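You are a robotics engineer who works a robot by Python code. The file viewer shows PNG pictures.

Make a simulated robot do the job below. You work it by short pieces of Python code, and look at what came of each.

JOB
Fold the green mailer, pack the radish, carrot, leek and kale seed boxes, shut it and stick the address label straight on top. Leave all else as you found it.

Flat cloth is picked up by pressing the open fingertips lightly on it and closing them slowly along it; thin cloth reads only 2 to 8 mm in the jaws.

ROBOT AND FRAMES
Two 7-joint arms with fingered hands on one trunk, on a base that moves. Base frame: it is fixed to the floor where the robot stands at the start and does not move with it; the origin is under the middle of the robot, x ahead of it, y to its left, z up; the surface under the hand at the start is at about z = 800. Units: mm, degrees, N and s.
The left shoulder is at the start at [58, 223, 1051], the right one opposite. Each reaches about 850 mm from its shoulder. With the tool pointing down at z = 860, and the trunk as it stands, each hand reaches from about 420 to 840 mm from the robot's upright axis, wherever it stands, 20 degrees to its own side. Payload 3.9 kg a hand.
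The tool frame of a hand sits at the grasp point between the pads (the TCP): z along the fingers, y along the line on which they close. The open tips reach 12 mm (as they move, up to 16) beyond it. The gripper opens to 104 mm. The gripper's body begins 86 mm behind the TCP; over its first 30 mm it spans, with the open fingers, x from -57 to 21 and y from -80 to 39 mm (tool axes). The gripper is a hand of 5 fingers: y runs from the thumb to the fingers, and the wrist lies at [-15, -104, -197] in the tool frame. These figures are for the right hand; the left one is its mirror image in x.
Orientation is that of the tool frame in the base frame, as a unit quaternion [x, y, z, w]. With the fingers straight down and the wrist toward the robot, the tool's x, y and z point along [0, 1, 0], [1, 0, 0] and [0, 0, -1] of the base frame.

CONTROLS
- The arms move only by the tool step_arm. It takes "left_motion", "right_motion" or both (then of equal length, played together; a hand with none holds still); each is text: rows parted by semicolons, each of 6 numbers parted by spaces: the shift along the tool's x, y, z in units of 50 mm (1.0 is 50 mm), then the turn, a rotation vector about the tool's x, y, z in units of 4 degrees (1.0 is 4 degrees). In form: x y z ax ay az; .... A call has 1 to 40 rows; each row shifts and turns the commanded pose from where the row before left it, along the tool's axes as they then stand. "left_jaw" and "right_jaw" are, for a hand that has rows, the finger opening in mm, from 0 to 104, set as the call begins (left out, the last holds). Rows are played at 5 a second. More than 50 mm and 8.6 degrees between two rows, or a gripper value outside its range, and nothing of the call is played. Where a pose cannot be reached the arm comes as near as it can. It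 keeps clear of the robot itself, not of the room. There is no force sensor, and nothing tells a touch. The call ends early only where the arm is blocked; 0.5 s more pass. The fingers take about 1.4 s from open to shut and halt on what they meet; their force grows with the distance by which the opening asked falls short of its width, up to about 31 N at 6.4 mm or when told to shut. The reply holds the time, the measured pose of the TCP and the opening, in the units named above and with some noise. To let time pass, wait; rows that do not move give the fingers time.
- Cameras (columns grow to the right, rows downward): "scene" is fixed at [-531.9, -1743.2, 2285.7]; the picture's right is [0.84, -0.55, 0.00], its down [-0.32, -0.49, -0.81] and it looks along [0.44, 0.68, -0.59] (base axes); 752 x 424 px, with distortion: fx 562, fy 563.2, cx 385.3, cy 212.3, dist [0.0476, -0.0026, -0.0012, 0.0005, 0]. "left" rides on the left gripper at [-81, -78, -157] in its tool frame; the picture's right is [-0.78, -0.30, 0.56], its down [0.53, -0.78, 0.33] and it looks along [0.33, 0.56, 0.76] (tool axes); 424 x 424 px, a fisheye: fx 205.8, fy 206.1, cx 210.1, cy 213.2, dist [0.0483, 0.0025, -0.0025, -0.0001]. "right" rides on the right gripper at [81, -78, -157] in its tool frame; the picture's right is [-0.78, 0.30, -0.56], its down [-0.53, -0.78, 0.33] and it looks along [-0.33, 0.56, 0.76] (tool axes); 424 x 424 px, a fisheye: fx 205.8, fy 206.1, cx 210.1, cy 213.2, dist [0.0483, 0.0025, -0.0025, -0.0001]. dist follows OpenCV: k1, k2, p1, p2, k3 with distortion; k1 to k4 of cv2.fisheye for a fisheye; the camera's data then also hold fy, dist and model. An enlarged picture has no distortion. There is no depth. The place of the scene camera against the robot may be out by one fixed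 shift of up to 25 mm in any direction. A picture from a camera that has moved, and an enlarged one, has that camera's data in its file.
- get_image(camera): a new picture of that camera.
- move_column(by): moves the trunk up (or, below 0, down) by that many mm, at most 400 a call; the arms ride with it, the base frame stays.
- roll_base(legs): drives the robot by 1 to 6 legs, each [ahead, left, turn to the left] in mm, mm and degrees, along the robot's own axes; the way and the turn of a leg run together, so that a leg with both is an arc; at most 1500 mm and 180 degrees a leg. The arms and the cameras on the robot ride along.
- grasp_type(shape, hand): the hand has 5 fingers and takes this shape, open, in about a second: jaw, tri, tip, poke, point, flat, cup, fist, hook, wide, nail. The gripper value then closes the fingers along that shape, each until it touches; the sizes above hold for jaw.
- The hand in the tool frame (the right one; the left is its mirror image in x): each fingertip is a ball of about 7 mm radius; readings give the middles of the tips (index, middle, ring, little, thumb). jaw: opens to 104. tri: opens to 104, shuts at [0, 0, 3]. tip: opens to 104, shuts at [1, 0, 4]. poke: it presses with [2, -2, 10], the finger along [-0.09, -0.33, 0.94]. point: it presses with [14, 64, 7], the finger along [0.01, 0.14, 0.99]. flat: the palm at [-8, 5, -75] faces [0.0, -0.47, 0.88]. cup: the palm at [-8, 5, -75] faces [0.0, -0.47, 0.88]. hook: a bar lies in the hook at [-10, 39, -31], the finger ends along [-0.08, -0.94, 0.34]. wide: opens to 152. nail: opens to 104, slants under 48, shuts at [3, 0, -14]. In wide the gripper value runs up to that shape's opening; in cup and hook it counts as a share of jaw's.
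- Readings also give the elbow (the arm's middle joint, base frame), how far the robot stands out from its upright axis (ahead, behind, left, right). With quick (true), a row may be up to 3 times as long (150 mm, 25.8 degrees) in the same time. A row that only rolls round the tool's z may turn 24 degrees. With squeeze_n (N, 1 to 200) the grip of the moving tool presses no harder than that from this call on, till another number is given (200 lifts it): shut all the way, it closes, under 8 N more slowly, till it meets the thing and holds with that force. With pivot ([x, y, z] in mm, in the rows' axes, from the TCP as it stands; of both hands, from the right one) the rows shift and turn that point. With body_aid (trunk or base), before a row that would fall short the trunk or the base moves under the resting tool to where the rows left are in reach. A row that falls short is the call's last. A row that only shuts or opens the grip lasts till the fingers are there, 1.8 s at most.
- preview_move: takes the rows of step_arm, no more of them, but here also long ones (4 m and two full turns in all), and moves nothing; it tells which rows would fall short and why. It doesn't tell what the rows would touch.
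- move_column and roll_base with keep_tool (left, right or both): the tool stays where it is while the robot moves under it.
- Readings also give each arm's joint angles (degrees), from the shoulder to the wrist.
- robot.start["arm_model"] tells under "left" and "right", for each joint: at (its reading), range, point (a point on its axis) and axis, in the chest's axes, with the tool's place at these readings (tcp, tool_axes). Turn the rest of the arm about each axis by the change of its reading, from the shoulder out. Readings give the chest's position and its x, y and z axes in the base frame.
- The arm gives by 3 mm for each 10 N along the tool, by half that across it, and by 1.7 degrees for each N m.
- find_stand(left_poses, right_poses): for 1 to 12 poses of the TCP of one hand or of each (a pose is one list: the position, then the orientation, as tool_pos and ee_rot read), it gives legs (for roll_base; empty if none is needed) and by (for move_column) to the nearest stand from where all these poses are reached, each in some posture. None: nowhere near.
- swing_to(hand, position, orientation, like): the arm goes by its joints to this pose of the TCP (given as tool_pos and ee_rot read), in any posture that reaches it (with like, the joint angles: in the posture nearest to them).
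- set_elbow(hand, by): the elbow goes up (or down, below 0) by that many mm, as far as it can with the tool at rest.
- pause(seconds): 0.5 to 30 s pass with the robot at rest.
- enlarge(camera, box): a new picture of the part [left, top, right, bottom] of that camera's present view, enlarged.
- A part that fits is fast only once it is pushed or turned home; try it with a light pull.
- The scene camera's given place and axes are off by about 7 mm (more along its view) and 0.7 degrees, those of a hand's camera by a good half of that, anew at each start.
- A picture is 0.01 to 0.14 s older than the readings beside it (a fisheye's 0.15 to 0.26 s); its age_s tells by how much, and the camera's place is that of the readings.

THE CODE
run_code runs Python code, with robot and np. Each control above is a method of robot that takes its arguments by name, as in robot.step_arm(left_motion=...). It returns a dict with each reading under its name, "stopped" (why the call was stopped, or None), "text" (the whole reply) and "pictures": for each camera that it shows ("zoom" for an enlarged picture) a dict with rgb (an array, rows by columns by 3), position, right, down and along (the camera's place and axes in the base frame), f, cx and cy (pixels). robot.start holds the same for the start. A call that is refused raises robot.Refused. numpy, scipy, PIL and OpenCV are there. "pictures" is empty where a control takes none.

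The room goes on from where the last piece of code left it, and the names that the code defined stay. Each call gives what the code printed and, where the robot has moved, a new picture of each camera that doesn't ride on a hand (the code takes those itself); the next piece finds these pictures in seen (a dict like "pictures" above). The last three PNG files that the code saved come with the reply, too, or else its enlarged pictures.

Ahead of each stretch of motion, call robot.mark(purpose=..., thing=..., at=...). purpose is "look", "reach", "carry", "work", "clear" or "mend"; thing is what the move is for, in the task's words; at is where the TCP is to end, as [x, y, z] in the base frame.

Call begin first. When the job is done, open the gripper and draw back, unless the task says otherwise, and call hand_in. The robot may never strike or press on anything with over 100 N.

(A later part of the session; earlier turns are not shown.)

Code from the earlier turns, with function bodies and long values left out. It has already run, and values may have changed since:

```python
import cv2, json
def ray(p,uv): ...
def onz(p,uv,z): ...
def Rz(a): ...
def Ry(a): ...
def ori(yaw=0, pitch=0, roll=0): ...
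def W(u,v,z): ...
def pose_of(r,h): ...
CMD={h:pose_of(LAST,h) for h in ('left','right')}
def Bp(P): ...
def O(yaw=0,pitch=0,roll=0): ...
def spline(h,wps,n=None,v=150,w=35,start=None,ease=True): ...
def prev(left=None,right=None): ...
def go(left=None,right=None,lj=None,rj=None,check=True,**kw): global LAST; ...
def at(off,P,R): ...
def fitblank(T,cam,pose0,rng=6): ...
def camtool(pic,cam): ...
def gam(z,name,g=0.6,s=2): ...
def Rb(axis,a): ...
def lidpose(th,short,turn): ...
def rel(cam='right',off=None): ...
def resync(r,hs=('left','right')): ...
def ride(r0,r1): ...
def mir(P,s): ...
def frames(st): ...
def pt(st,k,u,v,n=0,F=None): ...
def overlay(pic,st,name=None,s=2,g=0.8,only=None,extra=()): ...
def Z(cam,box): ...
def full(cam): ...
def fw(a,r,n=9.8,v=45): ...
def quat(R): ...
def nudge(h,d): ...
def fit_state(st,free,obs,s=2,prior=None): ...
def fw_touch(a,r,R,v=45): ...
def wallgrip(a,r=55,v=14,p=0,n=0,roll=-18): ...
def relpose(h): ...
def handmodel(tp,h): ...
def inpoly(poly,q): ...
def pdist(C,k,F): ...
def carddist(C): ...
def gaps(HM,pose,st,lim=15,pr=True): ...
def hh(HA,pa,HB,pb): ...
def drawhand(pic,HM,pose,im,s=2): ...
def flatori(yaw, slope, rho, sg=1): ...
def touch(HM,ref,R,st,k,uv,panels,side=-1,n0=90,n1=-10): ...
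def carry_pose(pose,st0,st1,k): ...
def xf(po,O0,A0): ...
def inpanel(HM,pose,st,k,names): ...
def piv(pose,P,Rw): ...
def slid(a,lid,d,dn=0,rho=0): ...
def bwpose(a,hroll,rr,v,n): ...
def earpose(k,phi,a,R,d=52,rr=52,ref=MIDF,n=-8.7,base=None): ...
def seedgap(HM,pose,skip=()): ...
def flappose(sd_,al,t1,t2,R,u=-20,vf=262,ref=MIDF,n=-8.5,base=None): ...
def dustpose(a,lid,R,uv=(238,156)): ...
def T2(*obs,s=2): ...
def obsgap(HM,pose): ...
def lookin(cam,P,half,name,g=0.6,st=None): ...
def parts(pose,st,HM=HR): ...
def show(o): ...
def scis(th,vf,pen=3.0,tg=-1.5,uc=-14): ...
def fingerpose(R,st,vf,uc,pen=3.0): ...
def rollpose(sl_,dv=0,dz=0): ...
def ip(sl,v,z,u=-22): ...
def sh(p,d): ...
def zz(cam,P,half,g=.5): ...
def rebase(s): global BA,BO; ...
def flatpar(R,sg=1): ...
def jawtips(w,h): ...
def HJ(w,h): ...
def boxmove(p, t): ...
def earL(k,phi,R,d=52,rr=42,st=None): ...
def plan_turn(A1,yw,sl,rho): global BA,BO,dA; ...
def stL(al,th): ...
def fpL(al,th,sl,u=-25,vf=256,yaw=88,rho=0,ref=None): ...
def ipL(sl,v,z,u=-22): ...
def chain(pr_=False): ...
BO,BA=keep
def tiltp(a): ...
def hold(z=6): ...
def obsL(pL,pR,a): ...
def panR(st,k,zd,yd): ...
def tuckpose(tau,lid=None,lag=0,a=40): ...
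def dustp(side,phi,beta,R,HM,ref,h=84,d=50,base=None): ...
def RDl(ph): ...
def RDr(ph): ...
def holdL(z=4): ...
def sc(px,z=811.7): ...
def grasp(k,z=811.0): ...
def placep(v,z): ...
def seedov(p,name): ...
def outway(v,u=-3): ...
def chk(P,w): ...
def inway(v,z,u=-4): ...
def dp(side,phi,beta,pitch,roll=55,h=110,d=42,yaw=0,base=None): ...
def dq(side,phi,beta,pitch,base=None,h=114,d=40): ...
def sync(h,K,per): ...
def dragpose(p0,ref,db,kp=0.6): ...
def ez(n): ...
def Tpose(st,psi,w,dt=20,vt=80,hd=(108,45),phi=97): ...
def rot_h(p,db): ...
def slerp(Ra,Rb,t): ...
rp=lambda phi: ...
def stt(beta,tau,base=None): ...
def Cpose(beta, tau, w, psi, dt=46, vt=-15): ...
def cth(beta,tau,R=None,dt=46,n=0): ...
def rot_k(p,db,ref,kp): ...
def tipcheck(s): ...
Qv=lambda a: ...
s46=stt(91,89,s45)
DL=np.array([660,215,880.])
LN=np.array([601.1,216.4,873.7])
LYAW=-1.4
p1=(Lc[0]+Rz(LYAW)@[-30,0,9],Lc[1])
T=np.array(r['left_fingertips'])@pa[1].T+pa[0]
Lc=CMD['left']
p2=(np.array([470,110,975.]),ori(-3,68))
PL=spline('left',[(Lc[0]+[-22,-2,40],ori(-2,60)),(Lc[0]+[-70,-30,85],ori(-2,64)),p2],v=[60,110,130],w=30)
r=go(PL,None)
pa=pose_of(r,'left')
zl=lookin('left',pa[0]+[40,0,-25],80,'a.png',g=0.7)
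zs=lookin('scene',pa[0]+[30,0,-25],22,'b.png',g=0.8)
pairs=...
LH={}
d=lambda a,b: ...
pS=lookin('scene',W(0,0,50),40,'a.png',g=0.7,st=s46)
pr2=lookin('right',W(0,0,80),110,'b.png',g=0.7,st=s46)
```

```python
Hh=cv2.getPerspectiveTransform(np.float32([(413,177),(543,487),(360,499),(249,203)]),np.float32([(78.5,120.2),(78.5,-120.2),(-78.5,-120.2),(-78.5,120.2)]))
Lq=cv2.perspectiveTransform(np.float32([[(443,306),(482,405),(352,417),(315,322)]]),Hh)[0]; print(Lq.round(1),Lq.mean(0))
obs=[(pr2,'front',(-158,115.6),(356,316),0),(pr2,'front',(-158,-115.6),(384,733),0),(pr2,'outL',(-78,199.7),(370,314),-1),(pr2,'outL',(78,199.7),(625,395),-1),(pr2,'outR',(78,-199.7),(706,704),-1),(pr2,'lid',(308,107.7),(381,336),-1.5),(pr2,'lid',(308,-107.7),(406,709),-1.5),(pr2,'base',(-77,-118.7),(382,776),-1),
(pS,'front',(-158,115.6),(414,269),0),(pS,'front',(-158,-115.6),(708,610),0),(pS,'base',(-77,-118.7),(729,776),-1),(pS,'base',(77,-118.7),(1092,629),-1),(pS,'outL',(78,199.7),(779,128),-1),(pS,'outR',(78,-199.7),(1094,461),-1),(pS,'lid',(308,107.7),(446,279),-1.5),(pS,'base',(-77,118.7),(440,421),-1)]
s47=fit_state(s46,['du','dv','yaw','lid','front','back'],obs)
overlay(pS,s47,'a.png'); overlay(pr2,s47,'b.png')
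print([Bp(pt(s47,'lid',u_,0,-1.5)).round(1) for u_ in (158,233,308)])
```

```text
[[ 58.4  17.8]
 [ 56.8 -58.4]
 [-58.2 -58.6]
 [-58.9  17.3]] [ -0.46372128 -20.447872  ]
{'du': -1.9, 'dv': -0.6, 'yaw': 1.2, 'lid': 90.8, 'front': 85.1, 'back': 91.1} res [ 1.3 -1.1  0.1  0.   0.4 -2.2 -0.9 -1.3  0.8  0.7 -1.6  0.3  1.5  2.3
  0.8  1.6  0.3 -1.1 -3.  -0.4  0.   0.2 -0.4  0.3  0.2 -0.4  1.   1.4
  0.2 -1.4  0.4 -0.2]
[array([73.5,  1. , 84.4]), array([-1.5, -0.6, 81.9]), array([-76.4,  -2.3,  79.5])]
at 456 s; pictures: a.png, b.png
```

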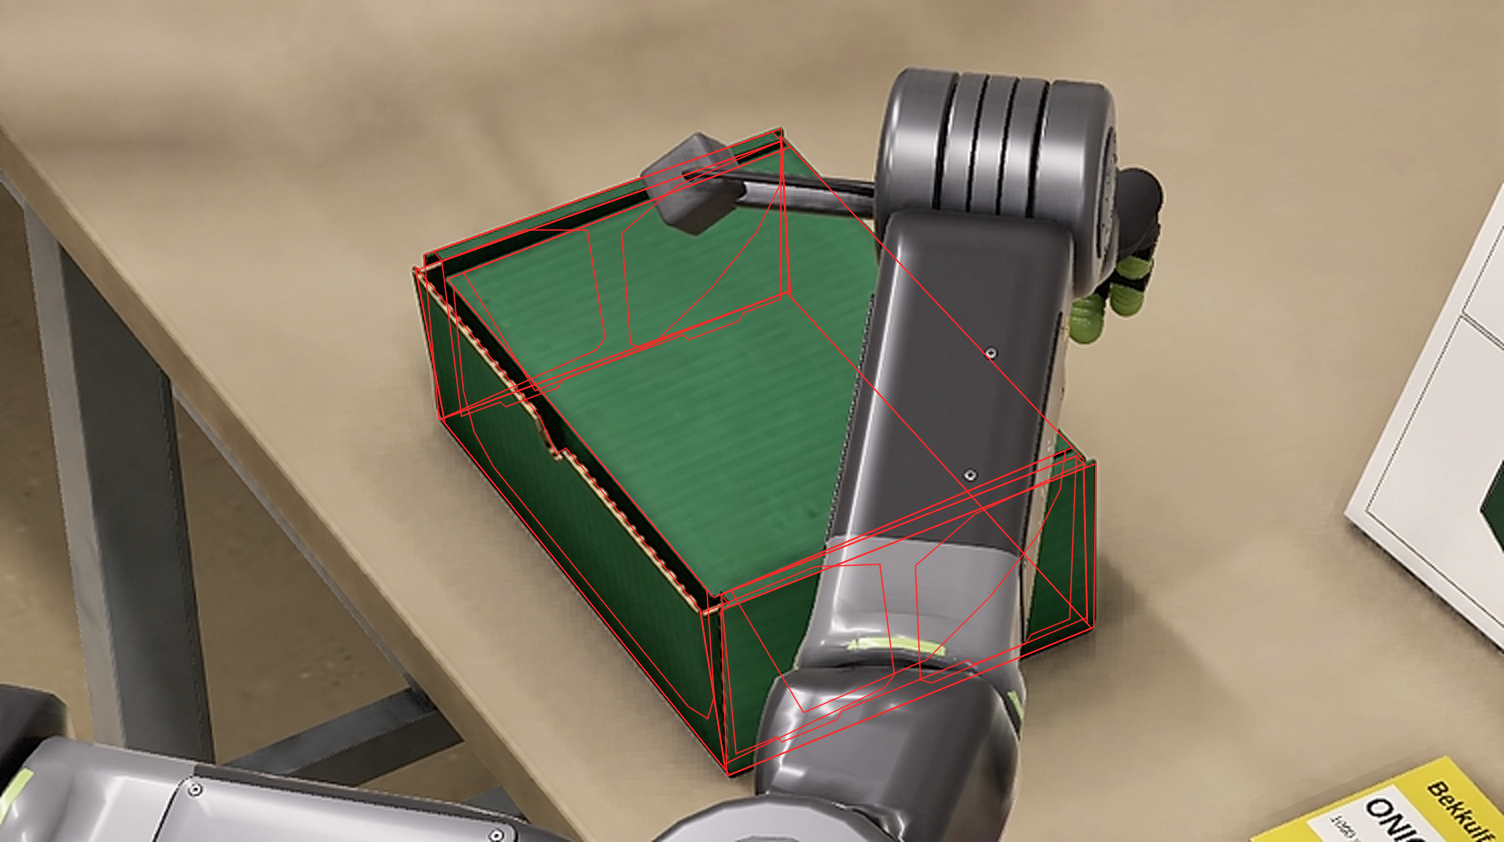

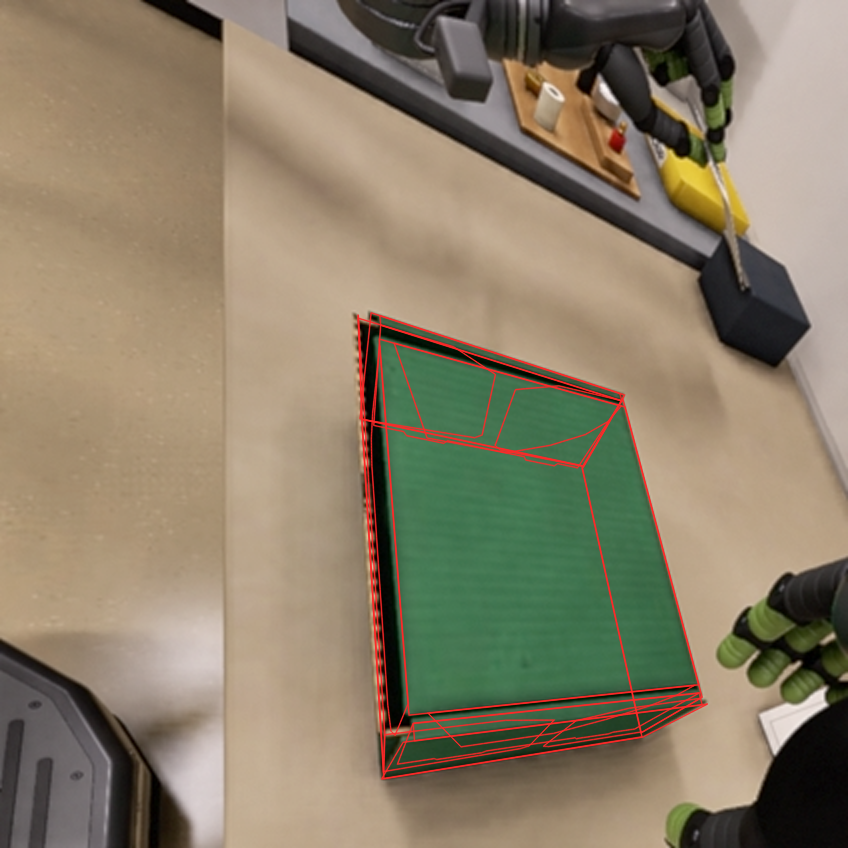

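```python
rebase(s47)
ev=LH['farL']-LH['farR']; ev/=np.linalg.norm(ev)
Fc=LH['foldR']+38.3*ev; et=LH['foldR']-LH['nearR']; et-=ev*(et@ev); et/=np.linalg.norm(et)
def Rlab(alpha):   # tab slopes down by alpha, label's cross axis along the box's v
    a=np.radians(alpha); t=np.array([np.cos(a),0,-np.sin(a)]); v=np.array([0,1.,0])
    return Rz(BA)@np.array([t,v,np.cross(t,v)]).T@np.array([et,ev,np.cross(et,ev)])
lidz=lambda u: 81.95+u*0.0327
VL=-20.4; UF=57.0; LM=79.0
def lpose(theta,alpha,lift=0):
    a=np.radians(theta); return at(Fc,W(UF-LM*np.cos(a),VL,lidz(UF)+0.5+lift+LM*np.sin(a)),Rlab(alpha))
hov=lpose(41,27.4,12); print(Bp(hov[0]).round(1))
Lc=CMD['left']
PL=spline('left',[(np.array([380,-70,985.]),slerp(Lc[1],hov[1],0.6)),(hov[0]+[8,25,14],hov[1]),hov],v=[170,170,70],w=30)
HLn=handmodel(r['left_fingertips'],'left'); HRn=handmodel(r['right_fingertips'],'right')
print(min(hh(HLn,p,HRn,CMD['right']) for p in PL))
AR=[lpose(41-43*t,27.4+24*t**1.5) for t in ez(10)]
for p in AR[5:]: gaps(HLn,p,s47,lim=25)
prev(PL+[lpose(41,27.4)]+AR,None)
robot.mark(purpose='carry',thing='address label',at=hov[0].round().tolist())
r=go(PL,None)
pa=pose_of(r,'left')
zl=lookin('left',pa[0]+[40,0,-30],90,'a.png',g=0.7)
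zs=lookin('scene',pa[0]+[30,0,-30],25,'b.png',g=0.8)
zr=lookin('right',pa[0]+[35,0,-40],75,'c.png',g=0.8)
```

```text
BO [ 302.2 -212.5  799.4] BA -1.56
[-25.2 -19.6 161.4]
(88, 'index3', 'index2')
    front 21 thumb2[-191, -24, 5], lid 22 thumb2[292, -22, -32], tuck 24 thumb2[273, -23, 5]
    front 18 thumb2[-188, -24, 5], lid 17 thumb2[293, -22, -28], tuck 20 thumb2[277, -23, 4]
    front 15 thumb2[-185, -24, 5], lid 12 thumb2[293, -22, -23], tuck 16 thumb2[280, -23, 4]
    front 13 thumb2[-182, -24, 6], lid 9 thumb2[292, -22, -20], tuck 14 thumb2[283, -23, 5]
    front 12 thumb2[-182, -24, 6], lid 8 thumb2[292, -22, -19], tuck 13 thumb2[284, -23, 5]
27 rows: every row is in reach
16 rows: every row is in reach
t 460.1 stopped: None
left B [-22.8 -18.5 162.9] err [2.4 1.2 1.5] [ 0.6 -0.1  0.6] w 1.1 idx [-17.3 -25.9 165.4] thumb [-23.5 -18.7 156.8] q [ 50  10 -72 122 -58 -88  65] elb [ 55.  57. 809.]
    tips [[-7.8, 3.9, 4.0], [9.2, 5.9, 3.5], [25.3, -3.9, -65.4], [36.6, -4.7, -70.0], [0.1, -5.9, 1.6]]
right B [  18.4 -152.6  164.6] err [-0.2 -2.8 -0.4] [ 0.3  0.  -0.4] w 58.0 idx [  35.  -120.1  164.2] thumb [  -2.9 -182.   157.8] q [105  54 -80 103  98 -62  -2] elb [  48. -682. 1077.]
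    tips [[6.1, 35.8, 3.7], [-11.6, 37.3, 4.2], [-27.6, 36.2, -1.0], [-41.7, 38.1, -11.7], [-0.4, -36.8, 3.4]]
at 460 s; pictures: scene, a.png, b.png, c.png
```

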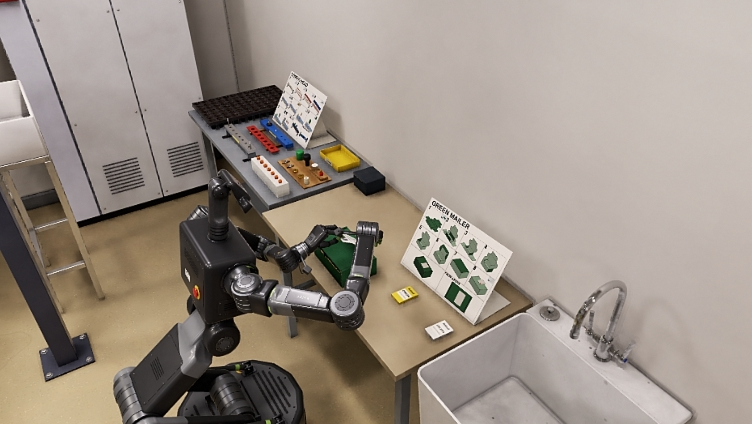

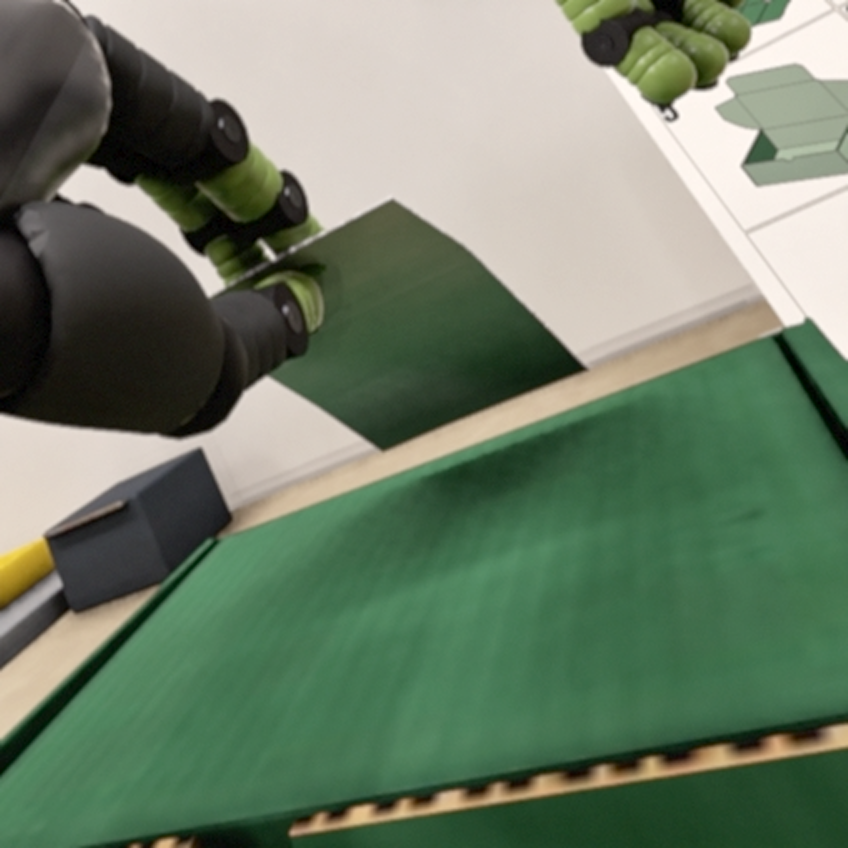

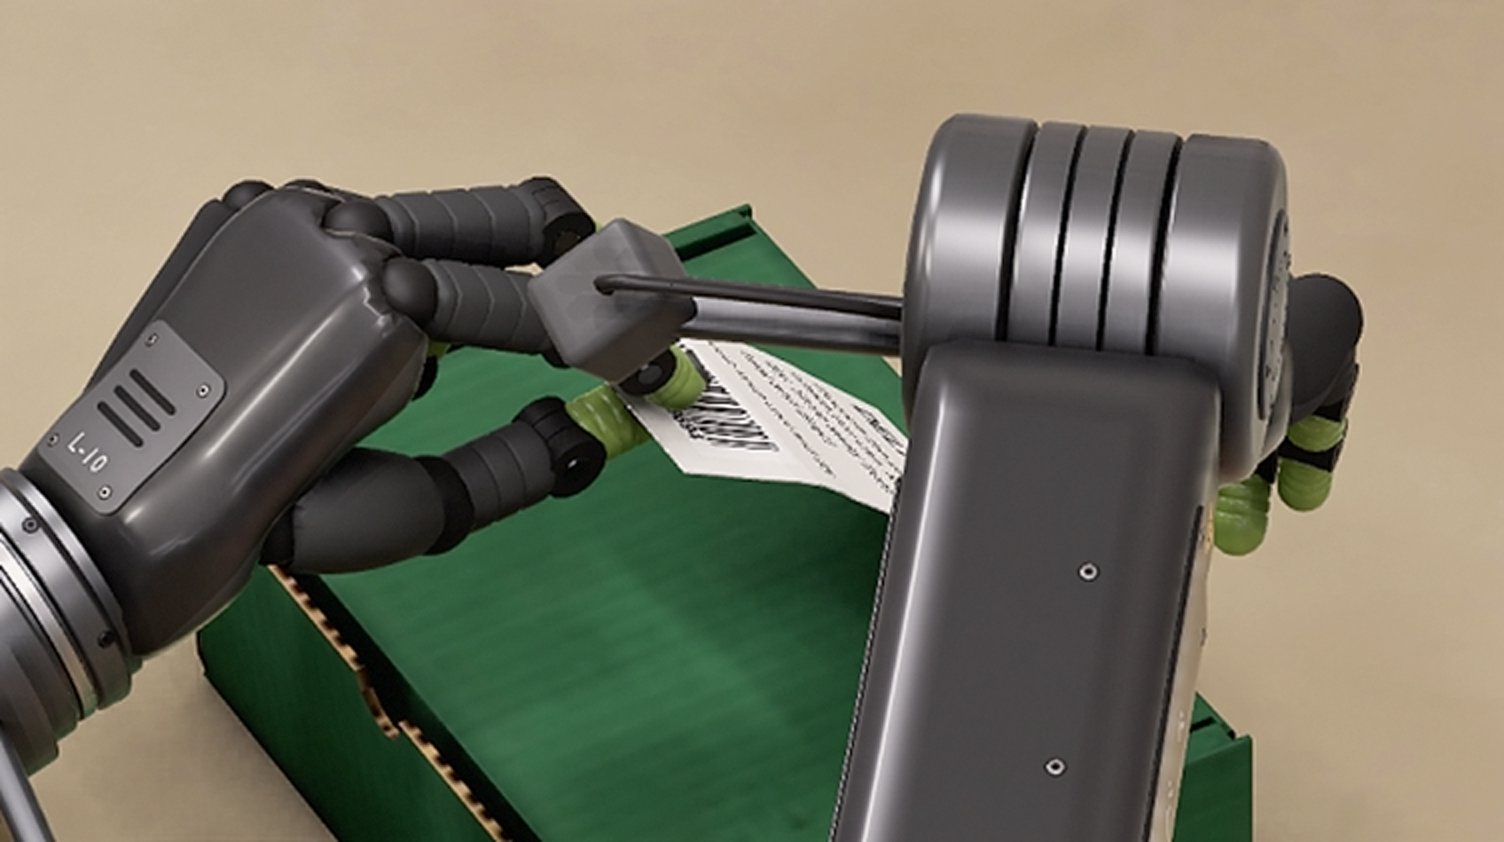

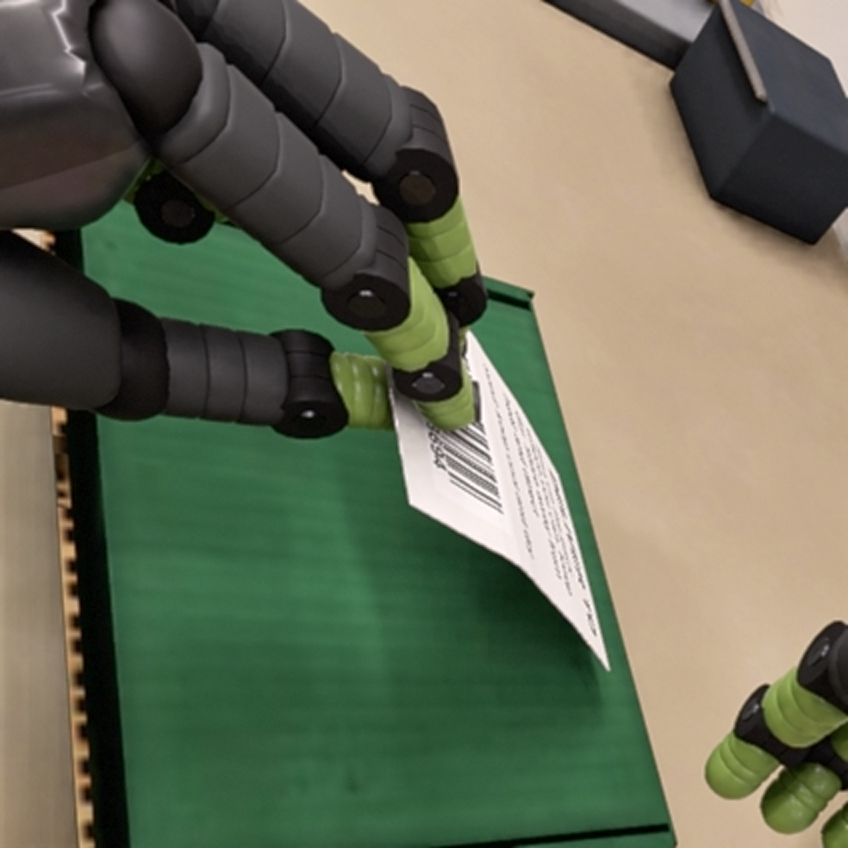

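```python
pairs={'nearR':((410,504),(393,199)),'foldR':((522,569),(465,247)),'farR':((609,670),(585,370)),'farL':((554,457),(383,451))}
LB={}
for k,(u1,u2) in pairs.items():
    X,e=T2((zr,u1),(zl,u2)); LB[k]=Bp(X); print(k,Bp(X).round(1),e,'predicted',Bp(pa[0]+pa[1]@LH[k]).round(1))
# lid back edge / right edge as seen in the same pictures
for nm,pic,pxs in (('right',zr,[(534,308),(668,828)]),('left',zl,[(219,540),(774,337)])):
    print(nm,[Bp(onz(pic,(np.array(q)+.5)/2-.5,799.4+84.4)).round(1) for q in pxs])
overlay(zr,s47,'a.png',only=['lid'],extra=[pa[0]+pa[1]@v for v in LH.values()]); overlay(zl,s47,'b.png',only=['lid'],extra=[pa[0]+pa[1]@v for v in LH.values()])
```

```text
nearR [-32.6 -57.8 165.7] [0.4 0.4] predicted [-31.1 -57.4 165.5]
foldR [  1.5 -58.3 148.4] [1. 1.] predicted [  0.2 -57.2 149.3]
farR [ 56.8 -58.3  98. ] [1.1 1.1] predicted [ 59.6 -56.   97.8]
farL [55.7 18.9 99.2] [2.6 2.6] predicted [58.8 20.1 98.5]
right [array([ 76.1, 109.8,  84.4]), array([  73.6, -109.6,   84.4])]
left [array([ 74.9, 112.1,  84.4]), array([  72.5, -107.3,   84.4])]
at 460 s; pictures: a.png, b.png
```

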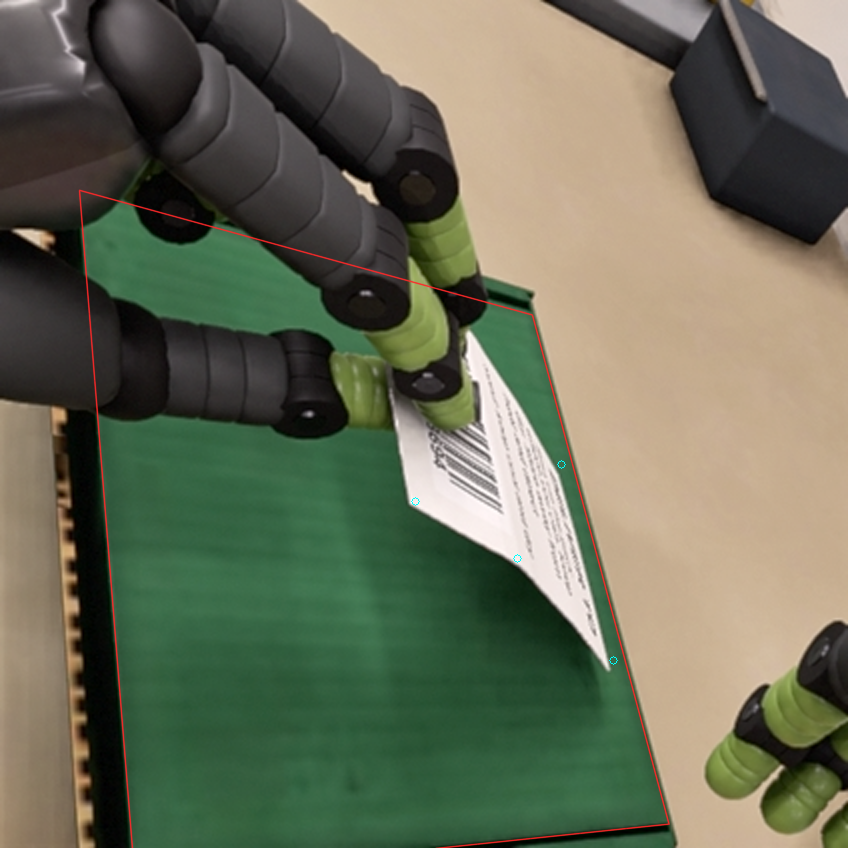

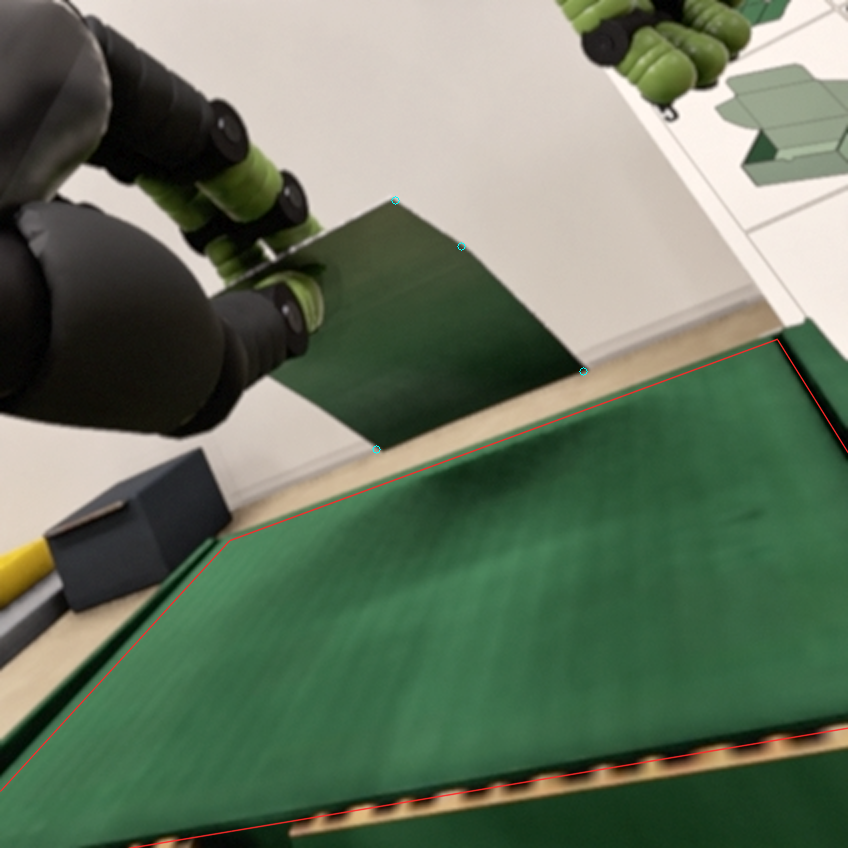

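```python
Lc=CMD['left']; Fc2=Fc+1.3*et; f0=Lc[0]+Lc[1]@Fc2
LM=76.3; th0=np.radians(42); Qy=Rz(-0.7)
def lp(theta,dalpha,down,k=1):
    a=np.radians(theta); d=np.array([-LM*(np.cos(a)-np.cos(th0)),0,LM*(np.sin(a)-np.sin(th0))-down])
    return at(Fc2,f0+Rz(BA)@(d+[0,-0.3*k,0]),Rz(BA-0.7*k)@Ry(dalpha)@Rz(-BA)@Lc[1])
PL=[lp(42,0,4,0.4),lp(42,0,10,0.9),lp(42,0,14)]+[lp(42-43*t,24*t**1.5,14) for t in ez(12)]
print(Bp(PL[-1][0]+PL[-1][1]@Fc2).round(1),Bp(f0).round(1))
WP=45; HP=HJ(WP,'right'); RP=O(88,1)
def dab(u,dz): return (W(u,VL,lidz(u)+0.3+11.3+dz),RP)
PR=spline('right',[(W(42,-70,150),O(75,3)),dab(36,22)],n=len(PL))
print(min(hh(HLn,a_,HP,b_) for a_,b_ in zip(PL,PR)),hh(HLn,PL[-1],HP,dab(36,0)),hh(HLn,PL[-1],HP,dab(20,0)))
gaps(HP,dab(36,0),s47); gaps(HLn,PL[-1],s47)
print([Bp(dab(36,0)[0]+RP@t).round(1) for t in jawtips(WP,'right')])
robot.mark(purpose='carry',thing='address label',at=PL[-1][0].round().tolist())
r=go(PL,PR,rj=WP)
pa=pose_of(r,'left')
zl=lookin('left',W(0,-20,85),80,'a.png',g=0.7)
zs=lookin('scene',W(0,-20,85),28,'b.png',g=0.8)
zr=lookin('right',W(0,-20,85),85,'c.png',g=0.8)
```

```text
[-21.1 -20.7  81.2] [ -1.5 -20.4 147.5]
(46, 'middle2', 'index3') (41, 'middle1', 'palm') (28, 'middle1', 'palm')
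    back 8 ring3[171, 9, 11], lid 0 thumb3[198, -51, -10]
    front 13 thumb2[-182, -24, 6], lid 8 thumb2[292, -22, -19], tuck 14 thumb2[284, -23, 5]
[array([31. ,  9.3, 91.7]), array([48. ,  8.8, 91.2]), array([64.5,  9.1, 95.3]), array([ 79.5,   8.2, 110.3]), array([ 34.9, -50.8,  91.6])]
15 rows: every row is in reach
t 464.2 stopped: None
left B [-36.3 -18.6 104.9] err [0.8 1.2 1.5] [ 0.2 -0.   0.8] w 1.6 idx [-30.1 -26.9 105.4] thumb [-39.4 -18.8  99.6] q [ 46   5 -65 125 -39 -98  54] elb [ 42.  27. 796.]
    tips [[-8.7, 4.2, 3.8], [9.2, 5.9, 3.5], [25.3, -3.9, -65.4], [36.6, -4.7, -70.0], [0.1, -5.9, 1.6]]
right B [ 38.7 -20.7 117.5] err [ 2.7 -0.3  0.8] [ 0.7 -0.2 -0.7] w 45.1 idx [ 33.9   9.3 114.4] thumb [ 37.8 -51.  113.8] q [ 98  27 -78  78 109 -70 -37] elb [ 139. -559. 1055.]
    tips [[6.2, 29.6, 4.0], [-11.3, 28.9, 3.9], [-28.6, 31.1, 0.5], [-41.8, 32.5, -12.0], [-0.6, -30.4, 2.8]]
at 464 s; pictures: scene, a.png, b.png, c.png
```

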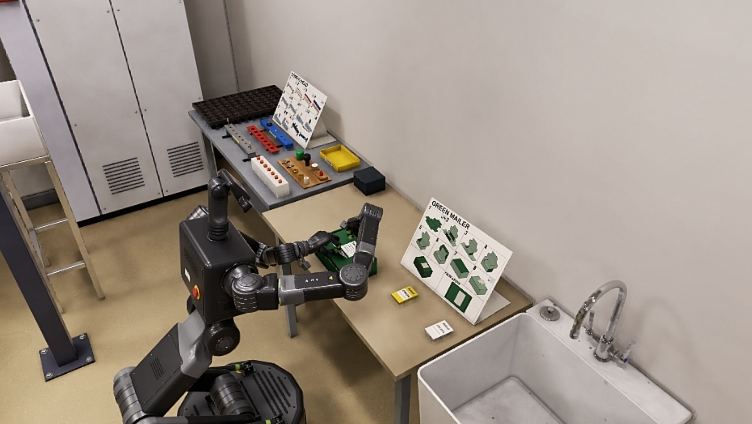

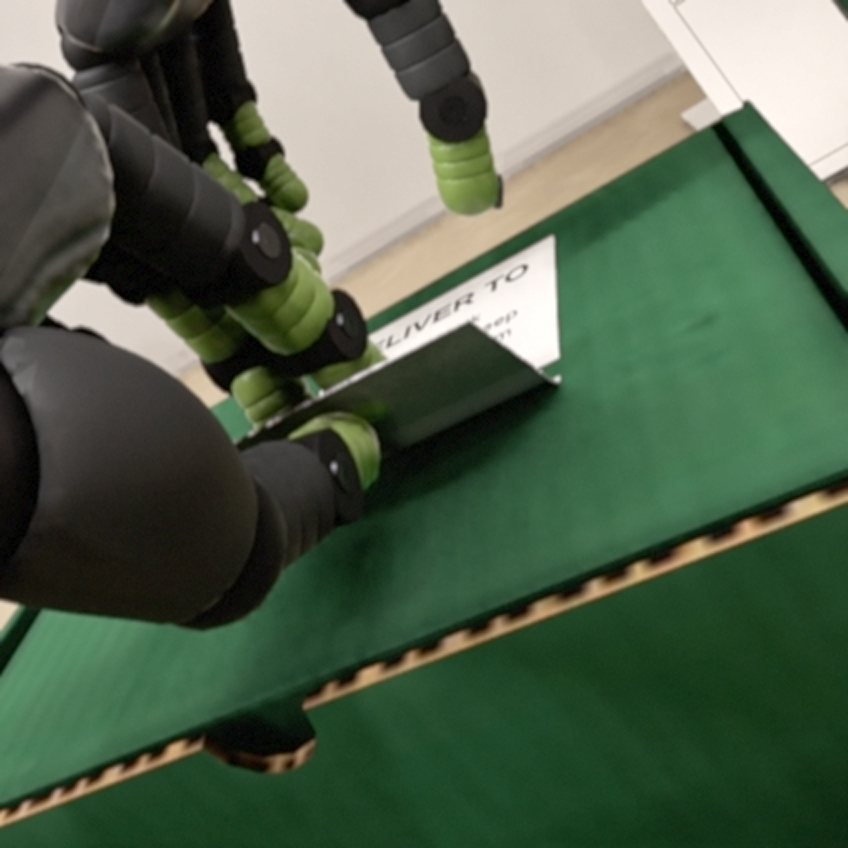

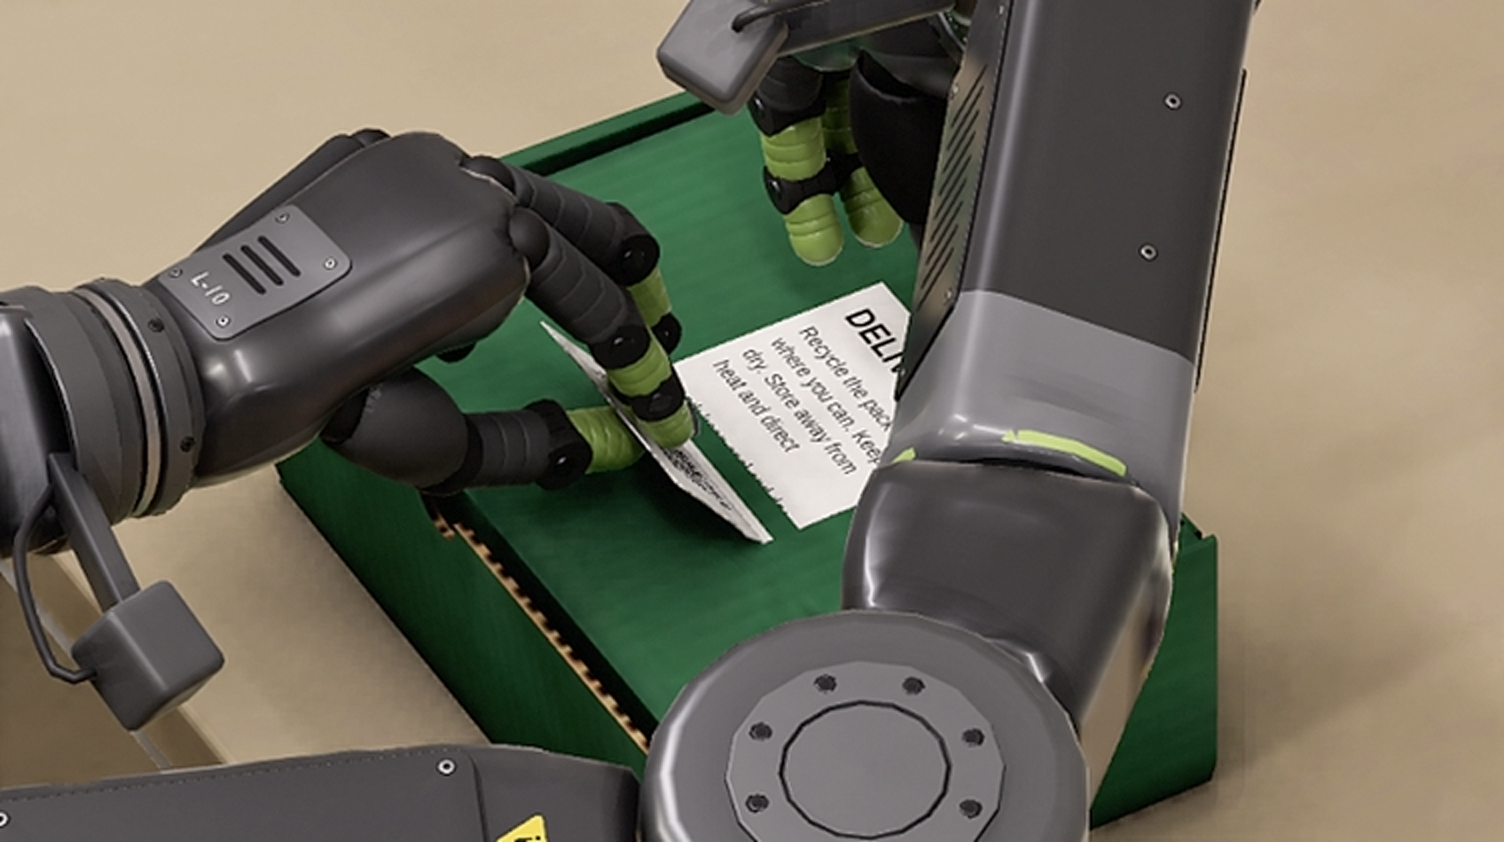

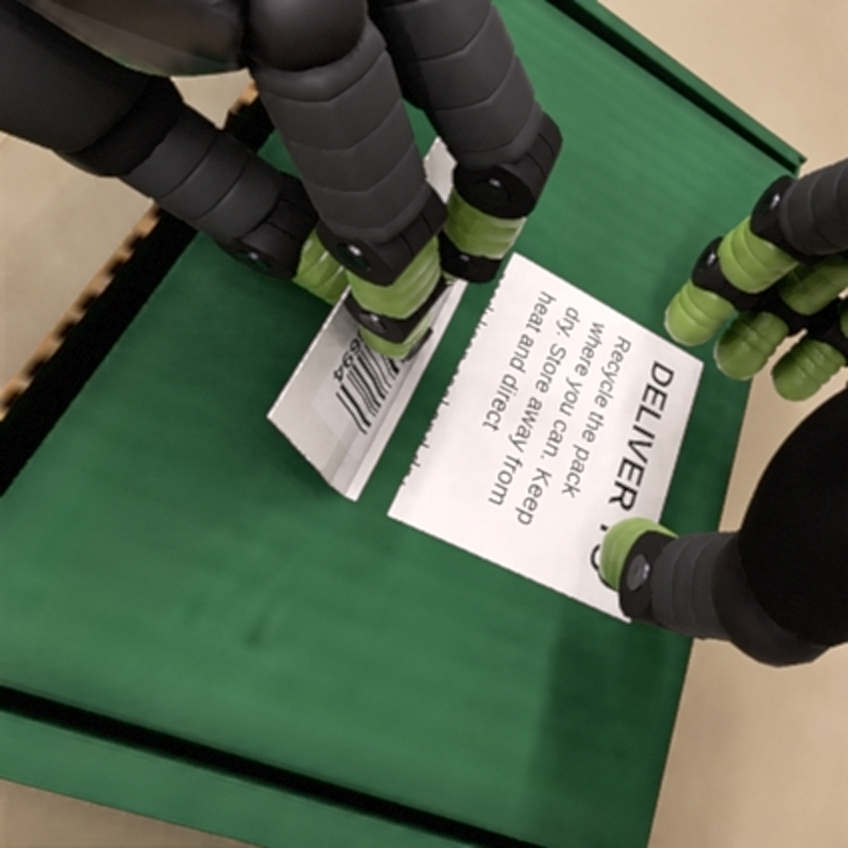

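```python
def onlid(pic,q,s=2):
    uv=(np.array(q)+.5)/s-.5; z_=82.
    for _ in range(3): X=Bp(onz(pic,uv,799.4+z_)); z_=lidz(X[0])
    return X
ang=lambda a,b: np.degrees(np.arctan2(b[1]-a[1],b[0]-a[0]))
for nm,(qa,qb) in {'label right':((389,516),(627,620)),'label left':((515,253),(701,361)),'lid right':((0,687),(520,847)),'lid back':((648,847),(745,404)),'label far':((660,522),(701,361)),'lid front':((2,497),(195,237))}.items():
    A_,B_=onlid(zr,qa),onlid(zr,qb); print(nm,A_.round(1),B_.round(1),round(ang(A_,B_),1))
```

```text
label right [ -7.5 -56.7  81.7] [ 57.7 -57.1  83.8] -0.4
label left [-6.6 20.  81.7] [58.5 19.6 83.9] -0.3
lid right [ -55.7 -107.2   80.1] [  47.5 -107.6   83.5] -0.2
lid back [  78.5 -100.7   84.5] [77.1 14.1 84.5] 90.7
label far [ 59.4 -30.8  83.9] [58.5 19.6 83.9] 91.0
lid front [-73.2 -80.1  79.6] [-73.5 -18.3  79.5] 90.3
at 464 s; pictures: none, as the robot has not moved
```

```python
def dab(u,dz): return (W(u-2.3,-18.5,lidz(u)+0.3+11.3+dz-0.8),RP)
robot.mark(purpose='work',thing='address label',at=dab(37,-3)[0].round().tolist())
r=go(None,spline('right',[dab(37,3),dab(37,-3.5)],v=[55,18]))
Lc=CMD['left']
awayL=(W(-70,130,190),O(-15,35))
PL=[Lc]*3+spline('left',[sh(Lc,[-16,0,17]),sh(Lc,[-36,8,42]),awayL],v=[45,90,170],w=30)
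robot.mark(purpose='clear',thing='address label',at=awayL[0].round().tolist())
r=go(PL[:8],None,lj=18)
zl=lookin('left',W(0,-20,85),80,'a.png',g=0.7)
zs=lookin('scene',W(0,-20,85),28,'b.png',g=0.8)
zr=lookin('right',W(-10,-20,85),95,'c.png',g=0.8)
```

```text
5 rows: every row is in reach
t 465.4 stopped: None
left B [-36.4 -18.5 104.7] err [0.7 1.3 1.3] [ 0.2 -0.   0.8] w 1.5 idx [-30.2 -26.8 105.2] thumb [-39.5 -18.7  99.4] q [ 46   5 -65 125 -39 -98  54] elb [ 42.  27. 796.]
    tips [[-8.7, 4.2, 3.8], [9.2, 5.9, 3.5], [25.3, -3.9, -65.4], [36.6, -4.7, -70.0], [0.1, -5.9, 1.6]]
right B [ 35.4 -17.9  95.4] err [0.7 0.6 4.9] [ 0.6 -0.3 -0.7] w 45.8 idx [30.6 12.1 92.2] thumb [ 34.6 -48.2  91.7] q [ 96  27 -78  79 108 -68 -37] elb [ 138. -562. 1042.]
    tips [[6.2, 29.6, 4.0], [-11.3, 28.9, 3.9], [-28.6, 31.1, 0.5], [-41.8, 32.5, -12.0], [-0.6, -30.4, 2.8]]
8 rows: every row is in reach
t 469.2 stopped: None
left B [-68.2 -16.1 139.1] err [ 1.9 -0.9  0.6] [ 0.2 -0.1  0.7] w 18.2 idx [-53.7 -23.6 147.6] thumb [-77.8 -16.9 125. ] q [  48    1  -65  131  -40 -106   48] elb [ 54.   8. 804.]
    tips [[-8.6, 15.8, 3.9], [8.6, 15.6, 4.0], [24.7, -7.1, -55.4], [36.2, -9.2, -62.9], [0.3, -16.7, 3.4]]
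right B [ 36.8 -15.5  98. ] err [2.1 3.  7.5] [ 0.6 -0.2 -0.7] w 46.1 idx [32.  14.5 94.8] thumb [ 36.5 -46.2  93.7] q [ 96  27 -78  79 108 -68 -37] elb [ 140. -560. 1040.]
    tips [[6.2, 29.6, 4.0], [-11.3, 28.9, 3.9], [-28.6, 31.1, 0.5], [-41.8, 32.5, -12.0], [-1.1, -30.8, 3.4]]
at 469 s; pictures: scene, a.png, b.png, c.png
```

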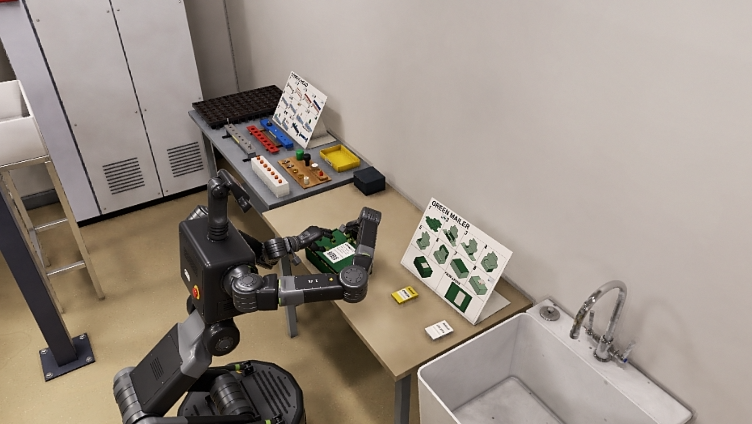

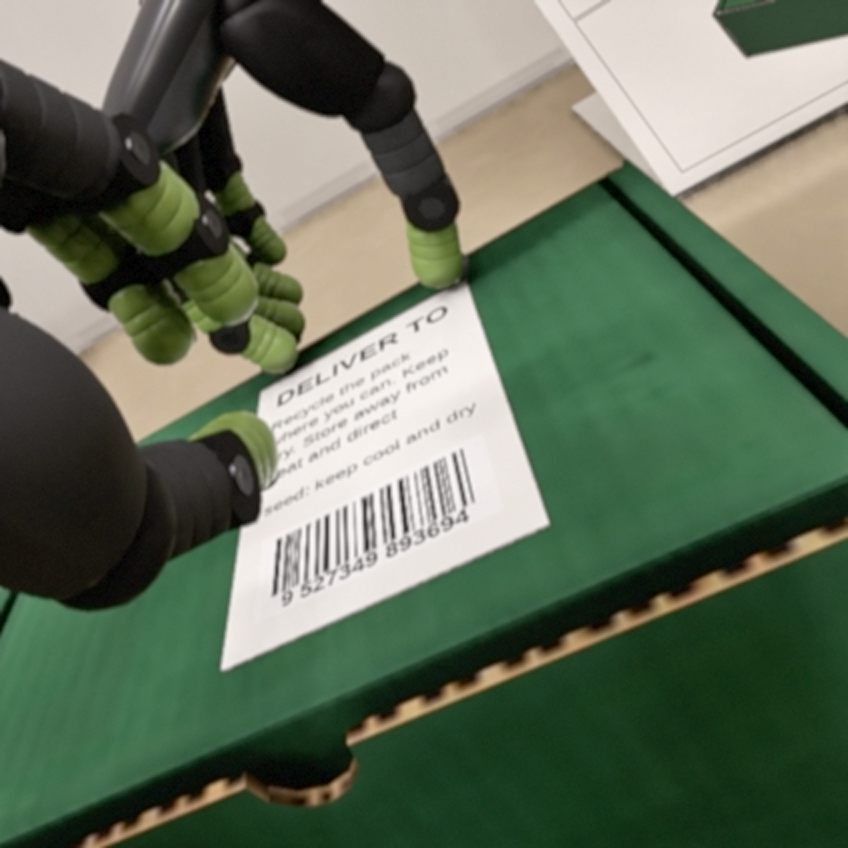

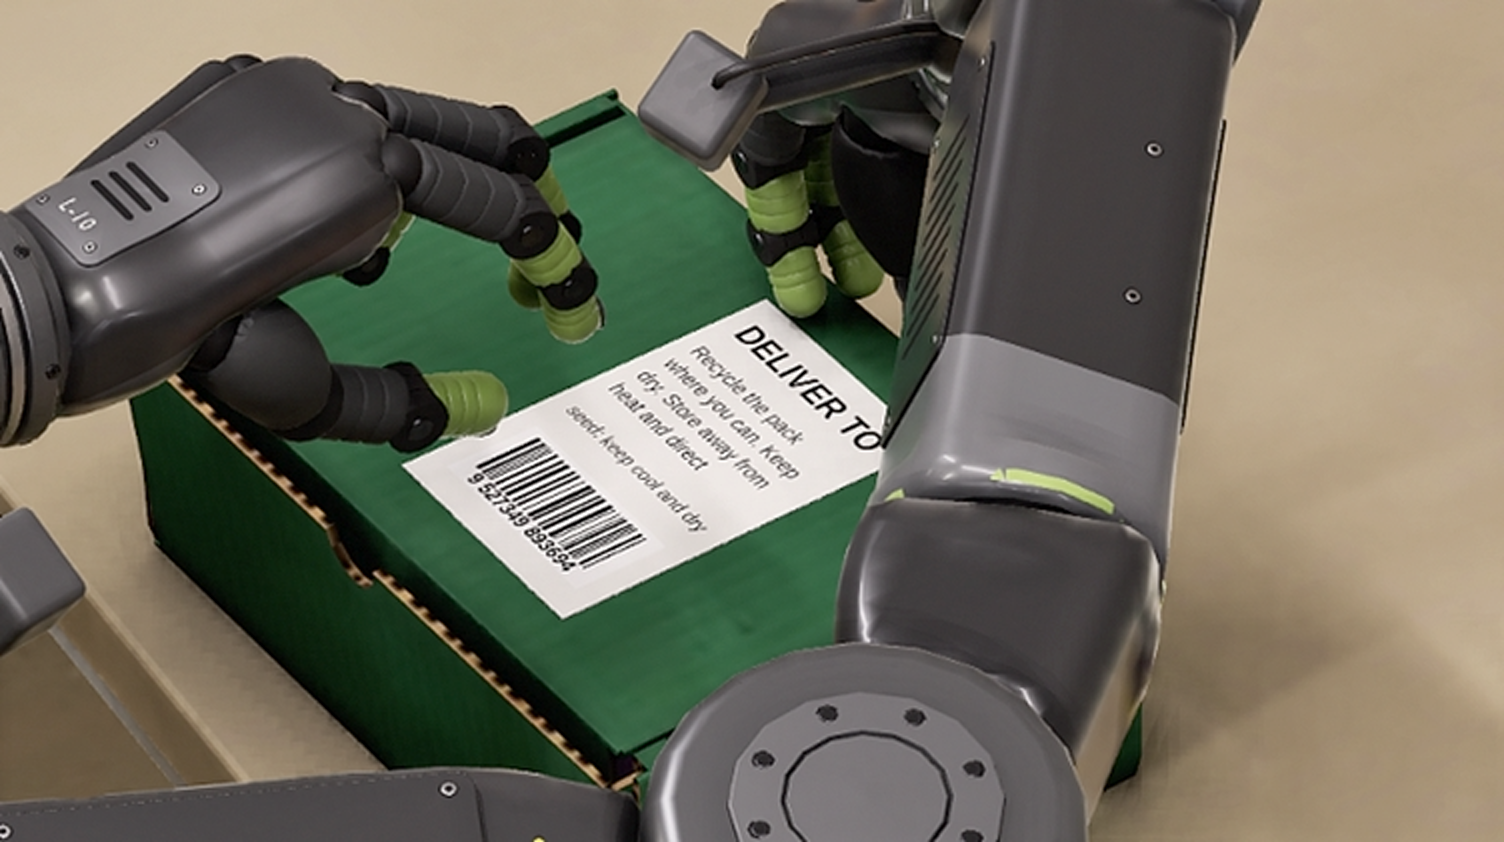

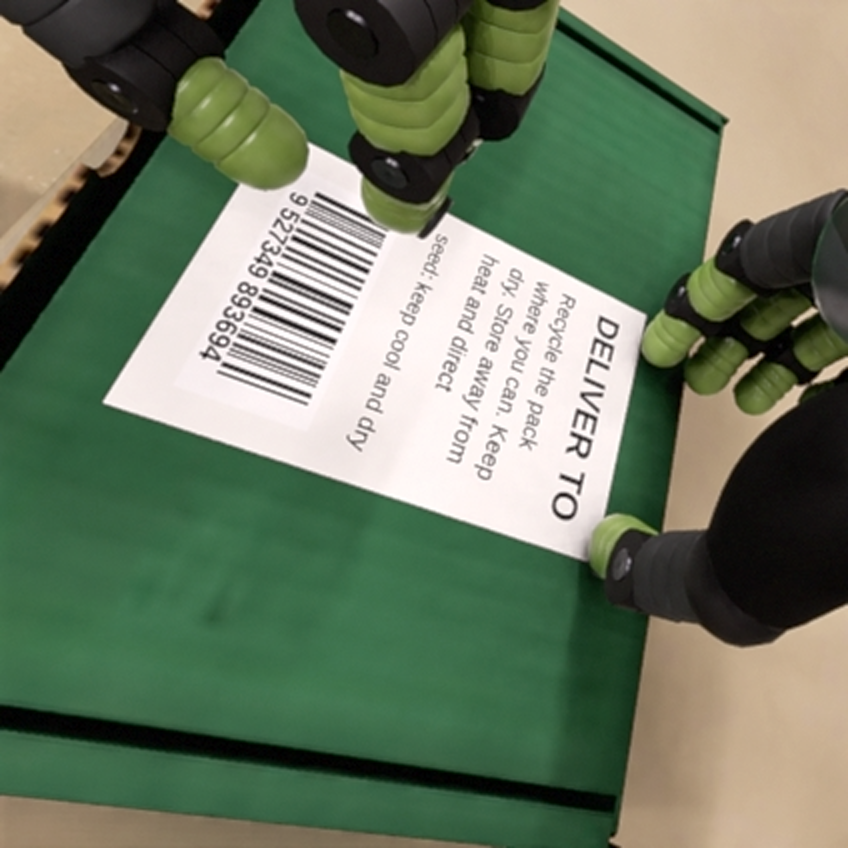

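```python
pS=lookin('scene',W(-20,0,50),40,'a.png',g=0.7); pr2=full('right'); pl2=full('left')
obs=[(zs,'outL',(78,199.7),(614,90),-1),(zs,'base',(-77,118.7),(152,533),-1),(zs,'lid',(308,-107.7),(612,752),-1.5),(zs,'front',(-158,-115.6),(620,790),0),(zs,'front',(-147,0),(365,582),0),(zs,'base',(77,-118.7),(1136,778),-1),
(zr,'outL',(78,199.7),(728,121),-1),(zr,'lid',(158,-107.7),(619,795),-1.5),(zr,'lid',(158,107.7),(723,135),-1.5),(zl,'outR',(78,-199.7),(627,162),-1),(zl,'lid',(158,-107.7),(599,181),-1.5),(zl,'front',(-147,0),(306,797),0)]
s48=fit_state(dict(s47,du=-30,lid=86),['du','dv','yaw','lid'],obs)
overlay(zs,s48,'a.png'); overlay(zr,s48,'b.png'); overlay(pS,s48,'c.png')
def onpan(pic,q,s):
    Q,t=frames(s)['lid']; w=ray(pic,(np.array(q)+.5)/2-.5); o=Q.T@(pic['position']-t); d_=Q.T@w; X=o+d_*(-1.8-o[2])/d_[2]; return np.array([233-X[0],X[1]])
print([onpan(zr,q,s48).round(1) for q in ((103,403),(591,562),(646,315))],[onpan(zl,q,s48).round(1) for q in ((221,670),(550,523),(468,283))],[onpan(zs,q,s48).round(1) for q in ((402,463),(560,618),(765,299))])
```

```text
{'du': -27.7, 'dv': 3.6, 'yaw': 6.1, 'lid': 89.9} res [-0.9 -0.9  0.5  1.8  1.1 -0.  -4.3 -2.2 -2.2 -2.2 -1.2 -1.3  1.2 -1.7
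  1.   0.7  0.7  0.2  2.4 -1.7 -1.7 -0.9  4.2 -1.4]
[array([-58.2, -57.9]), array([ 54.3, -59.3]), array([56.1, 16.3])] [array([-56.2,  19.6]), array([-57.1, -57.8]), array([ 52.5, -59.6])] [array([-56.3,  19.3]), array([-58. , -57.1]), array([56.5, 16.3])]
at 469 s; pictures: a.png, b.png, c.png
```

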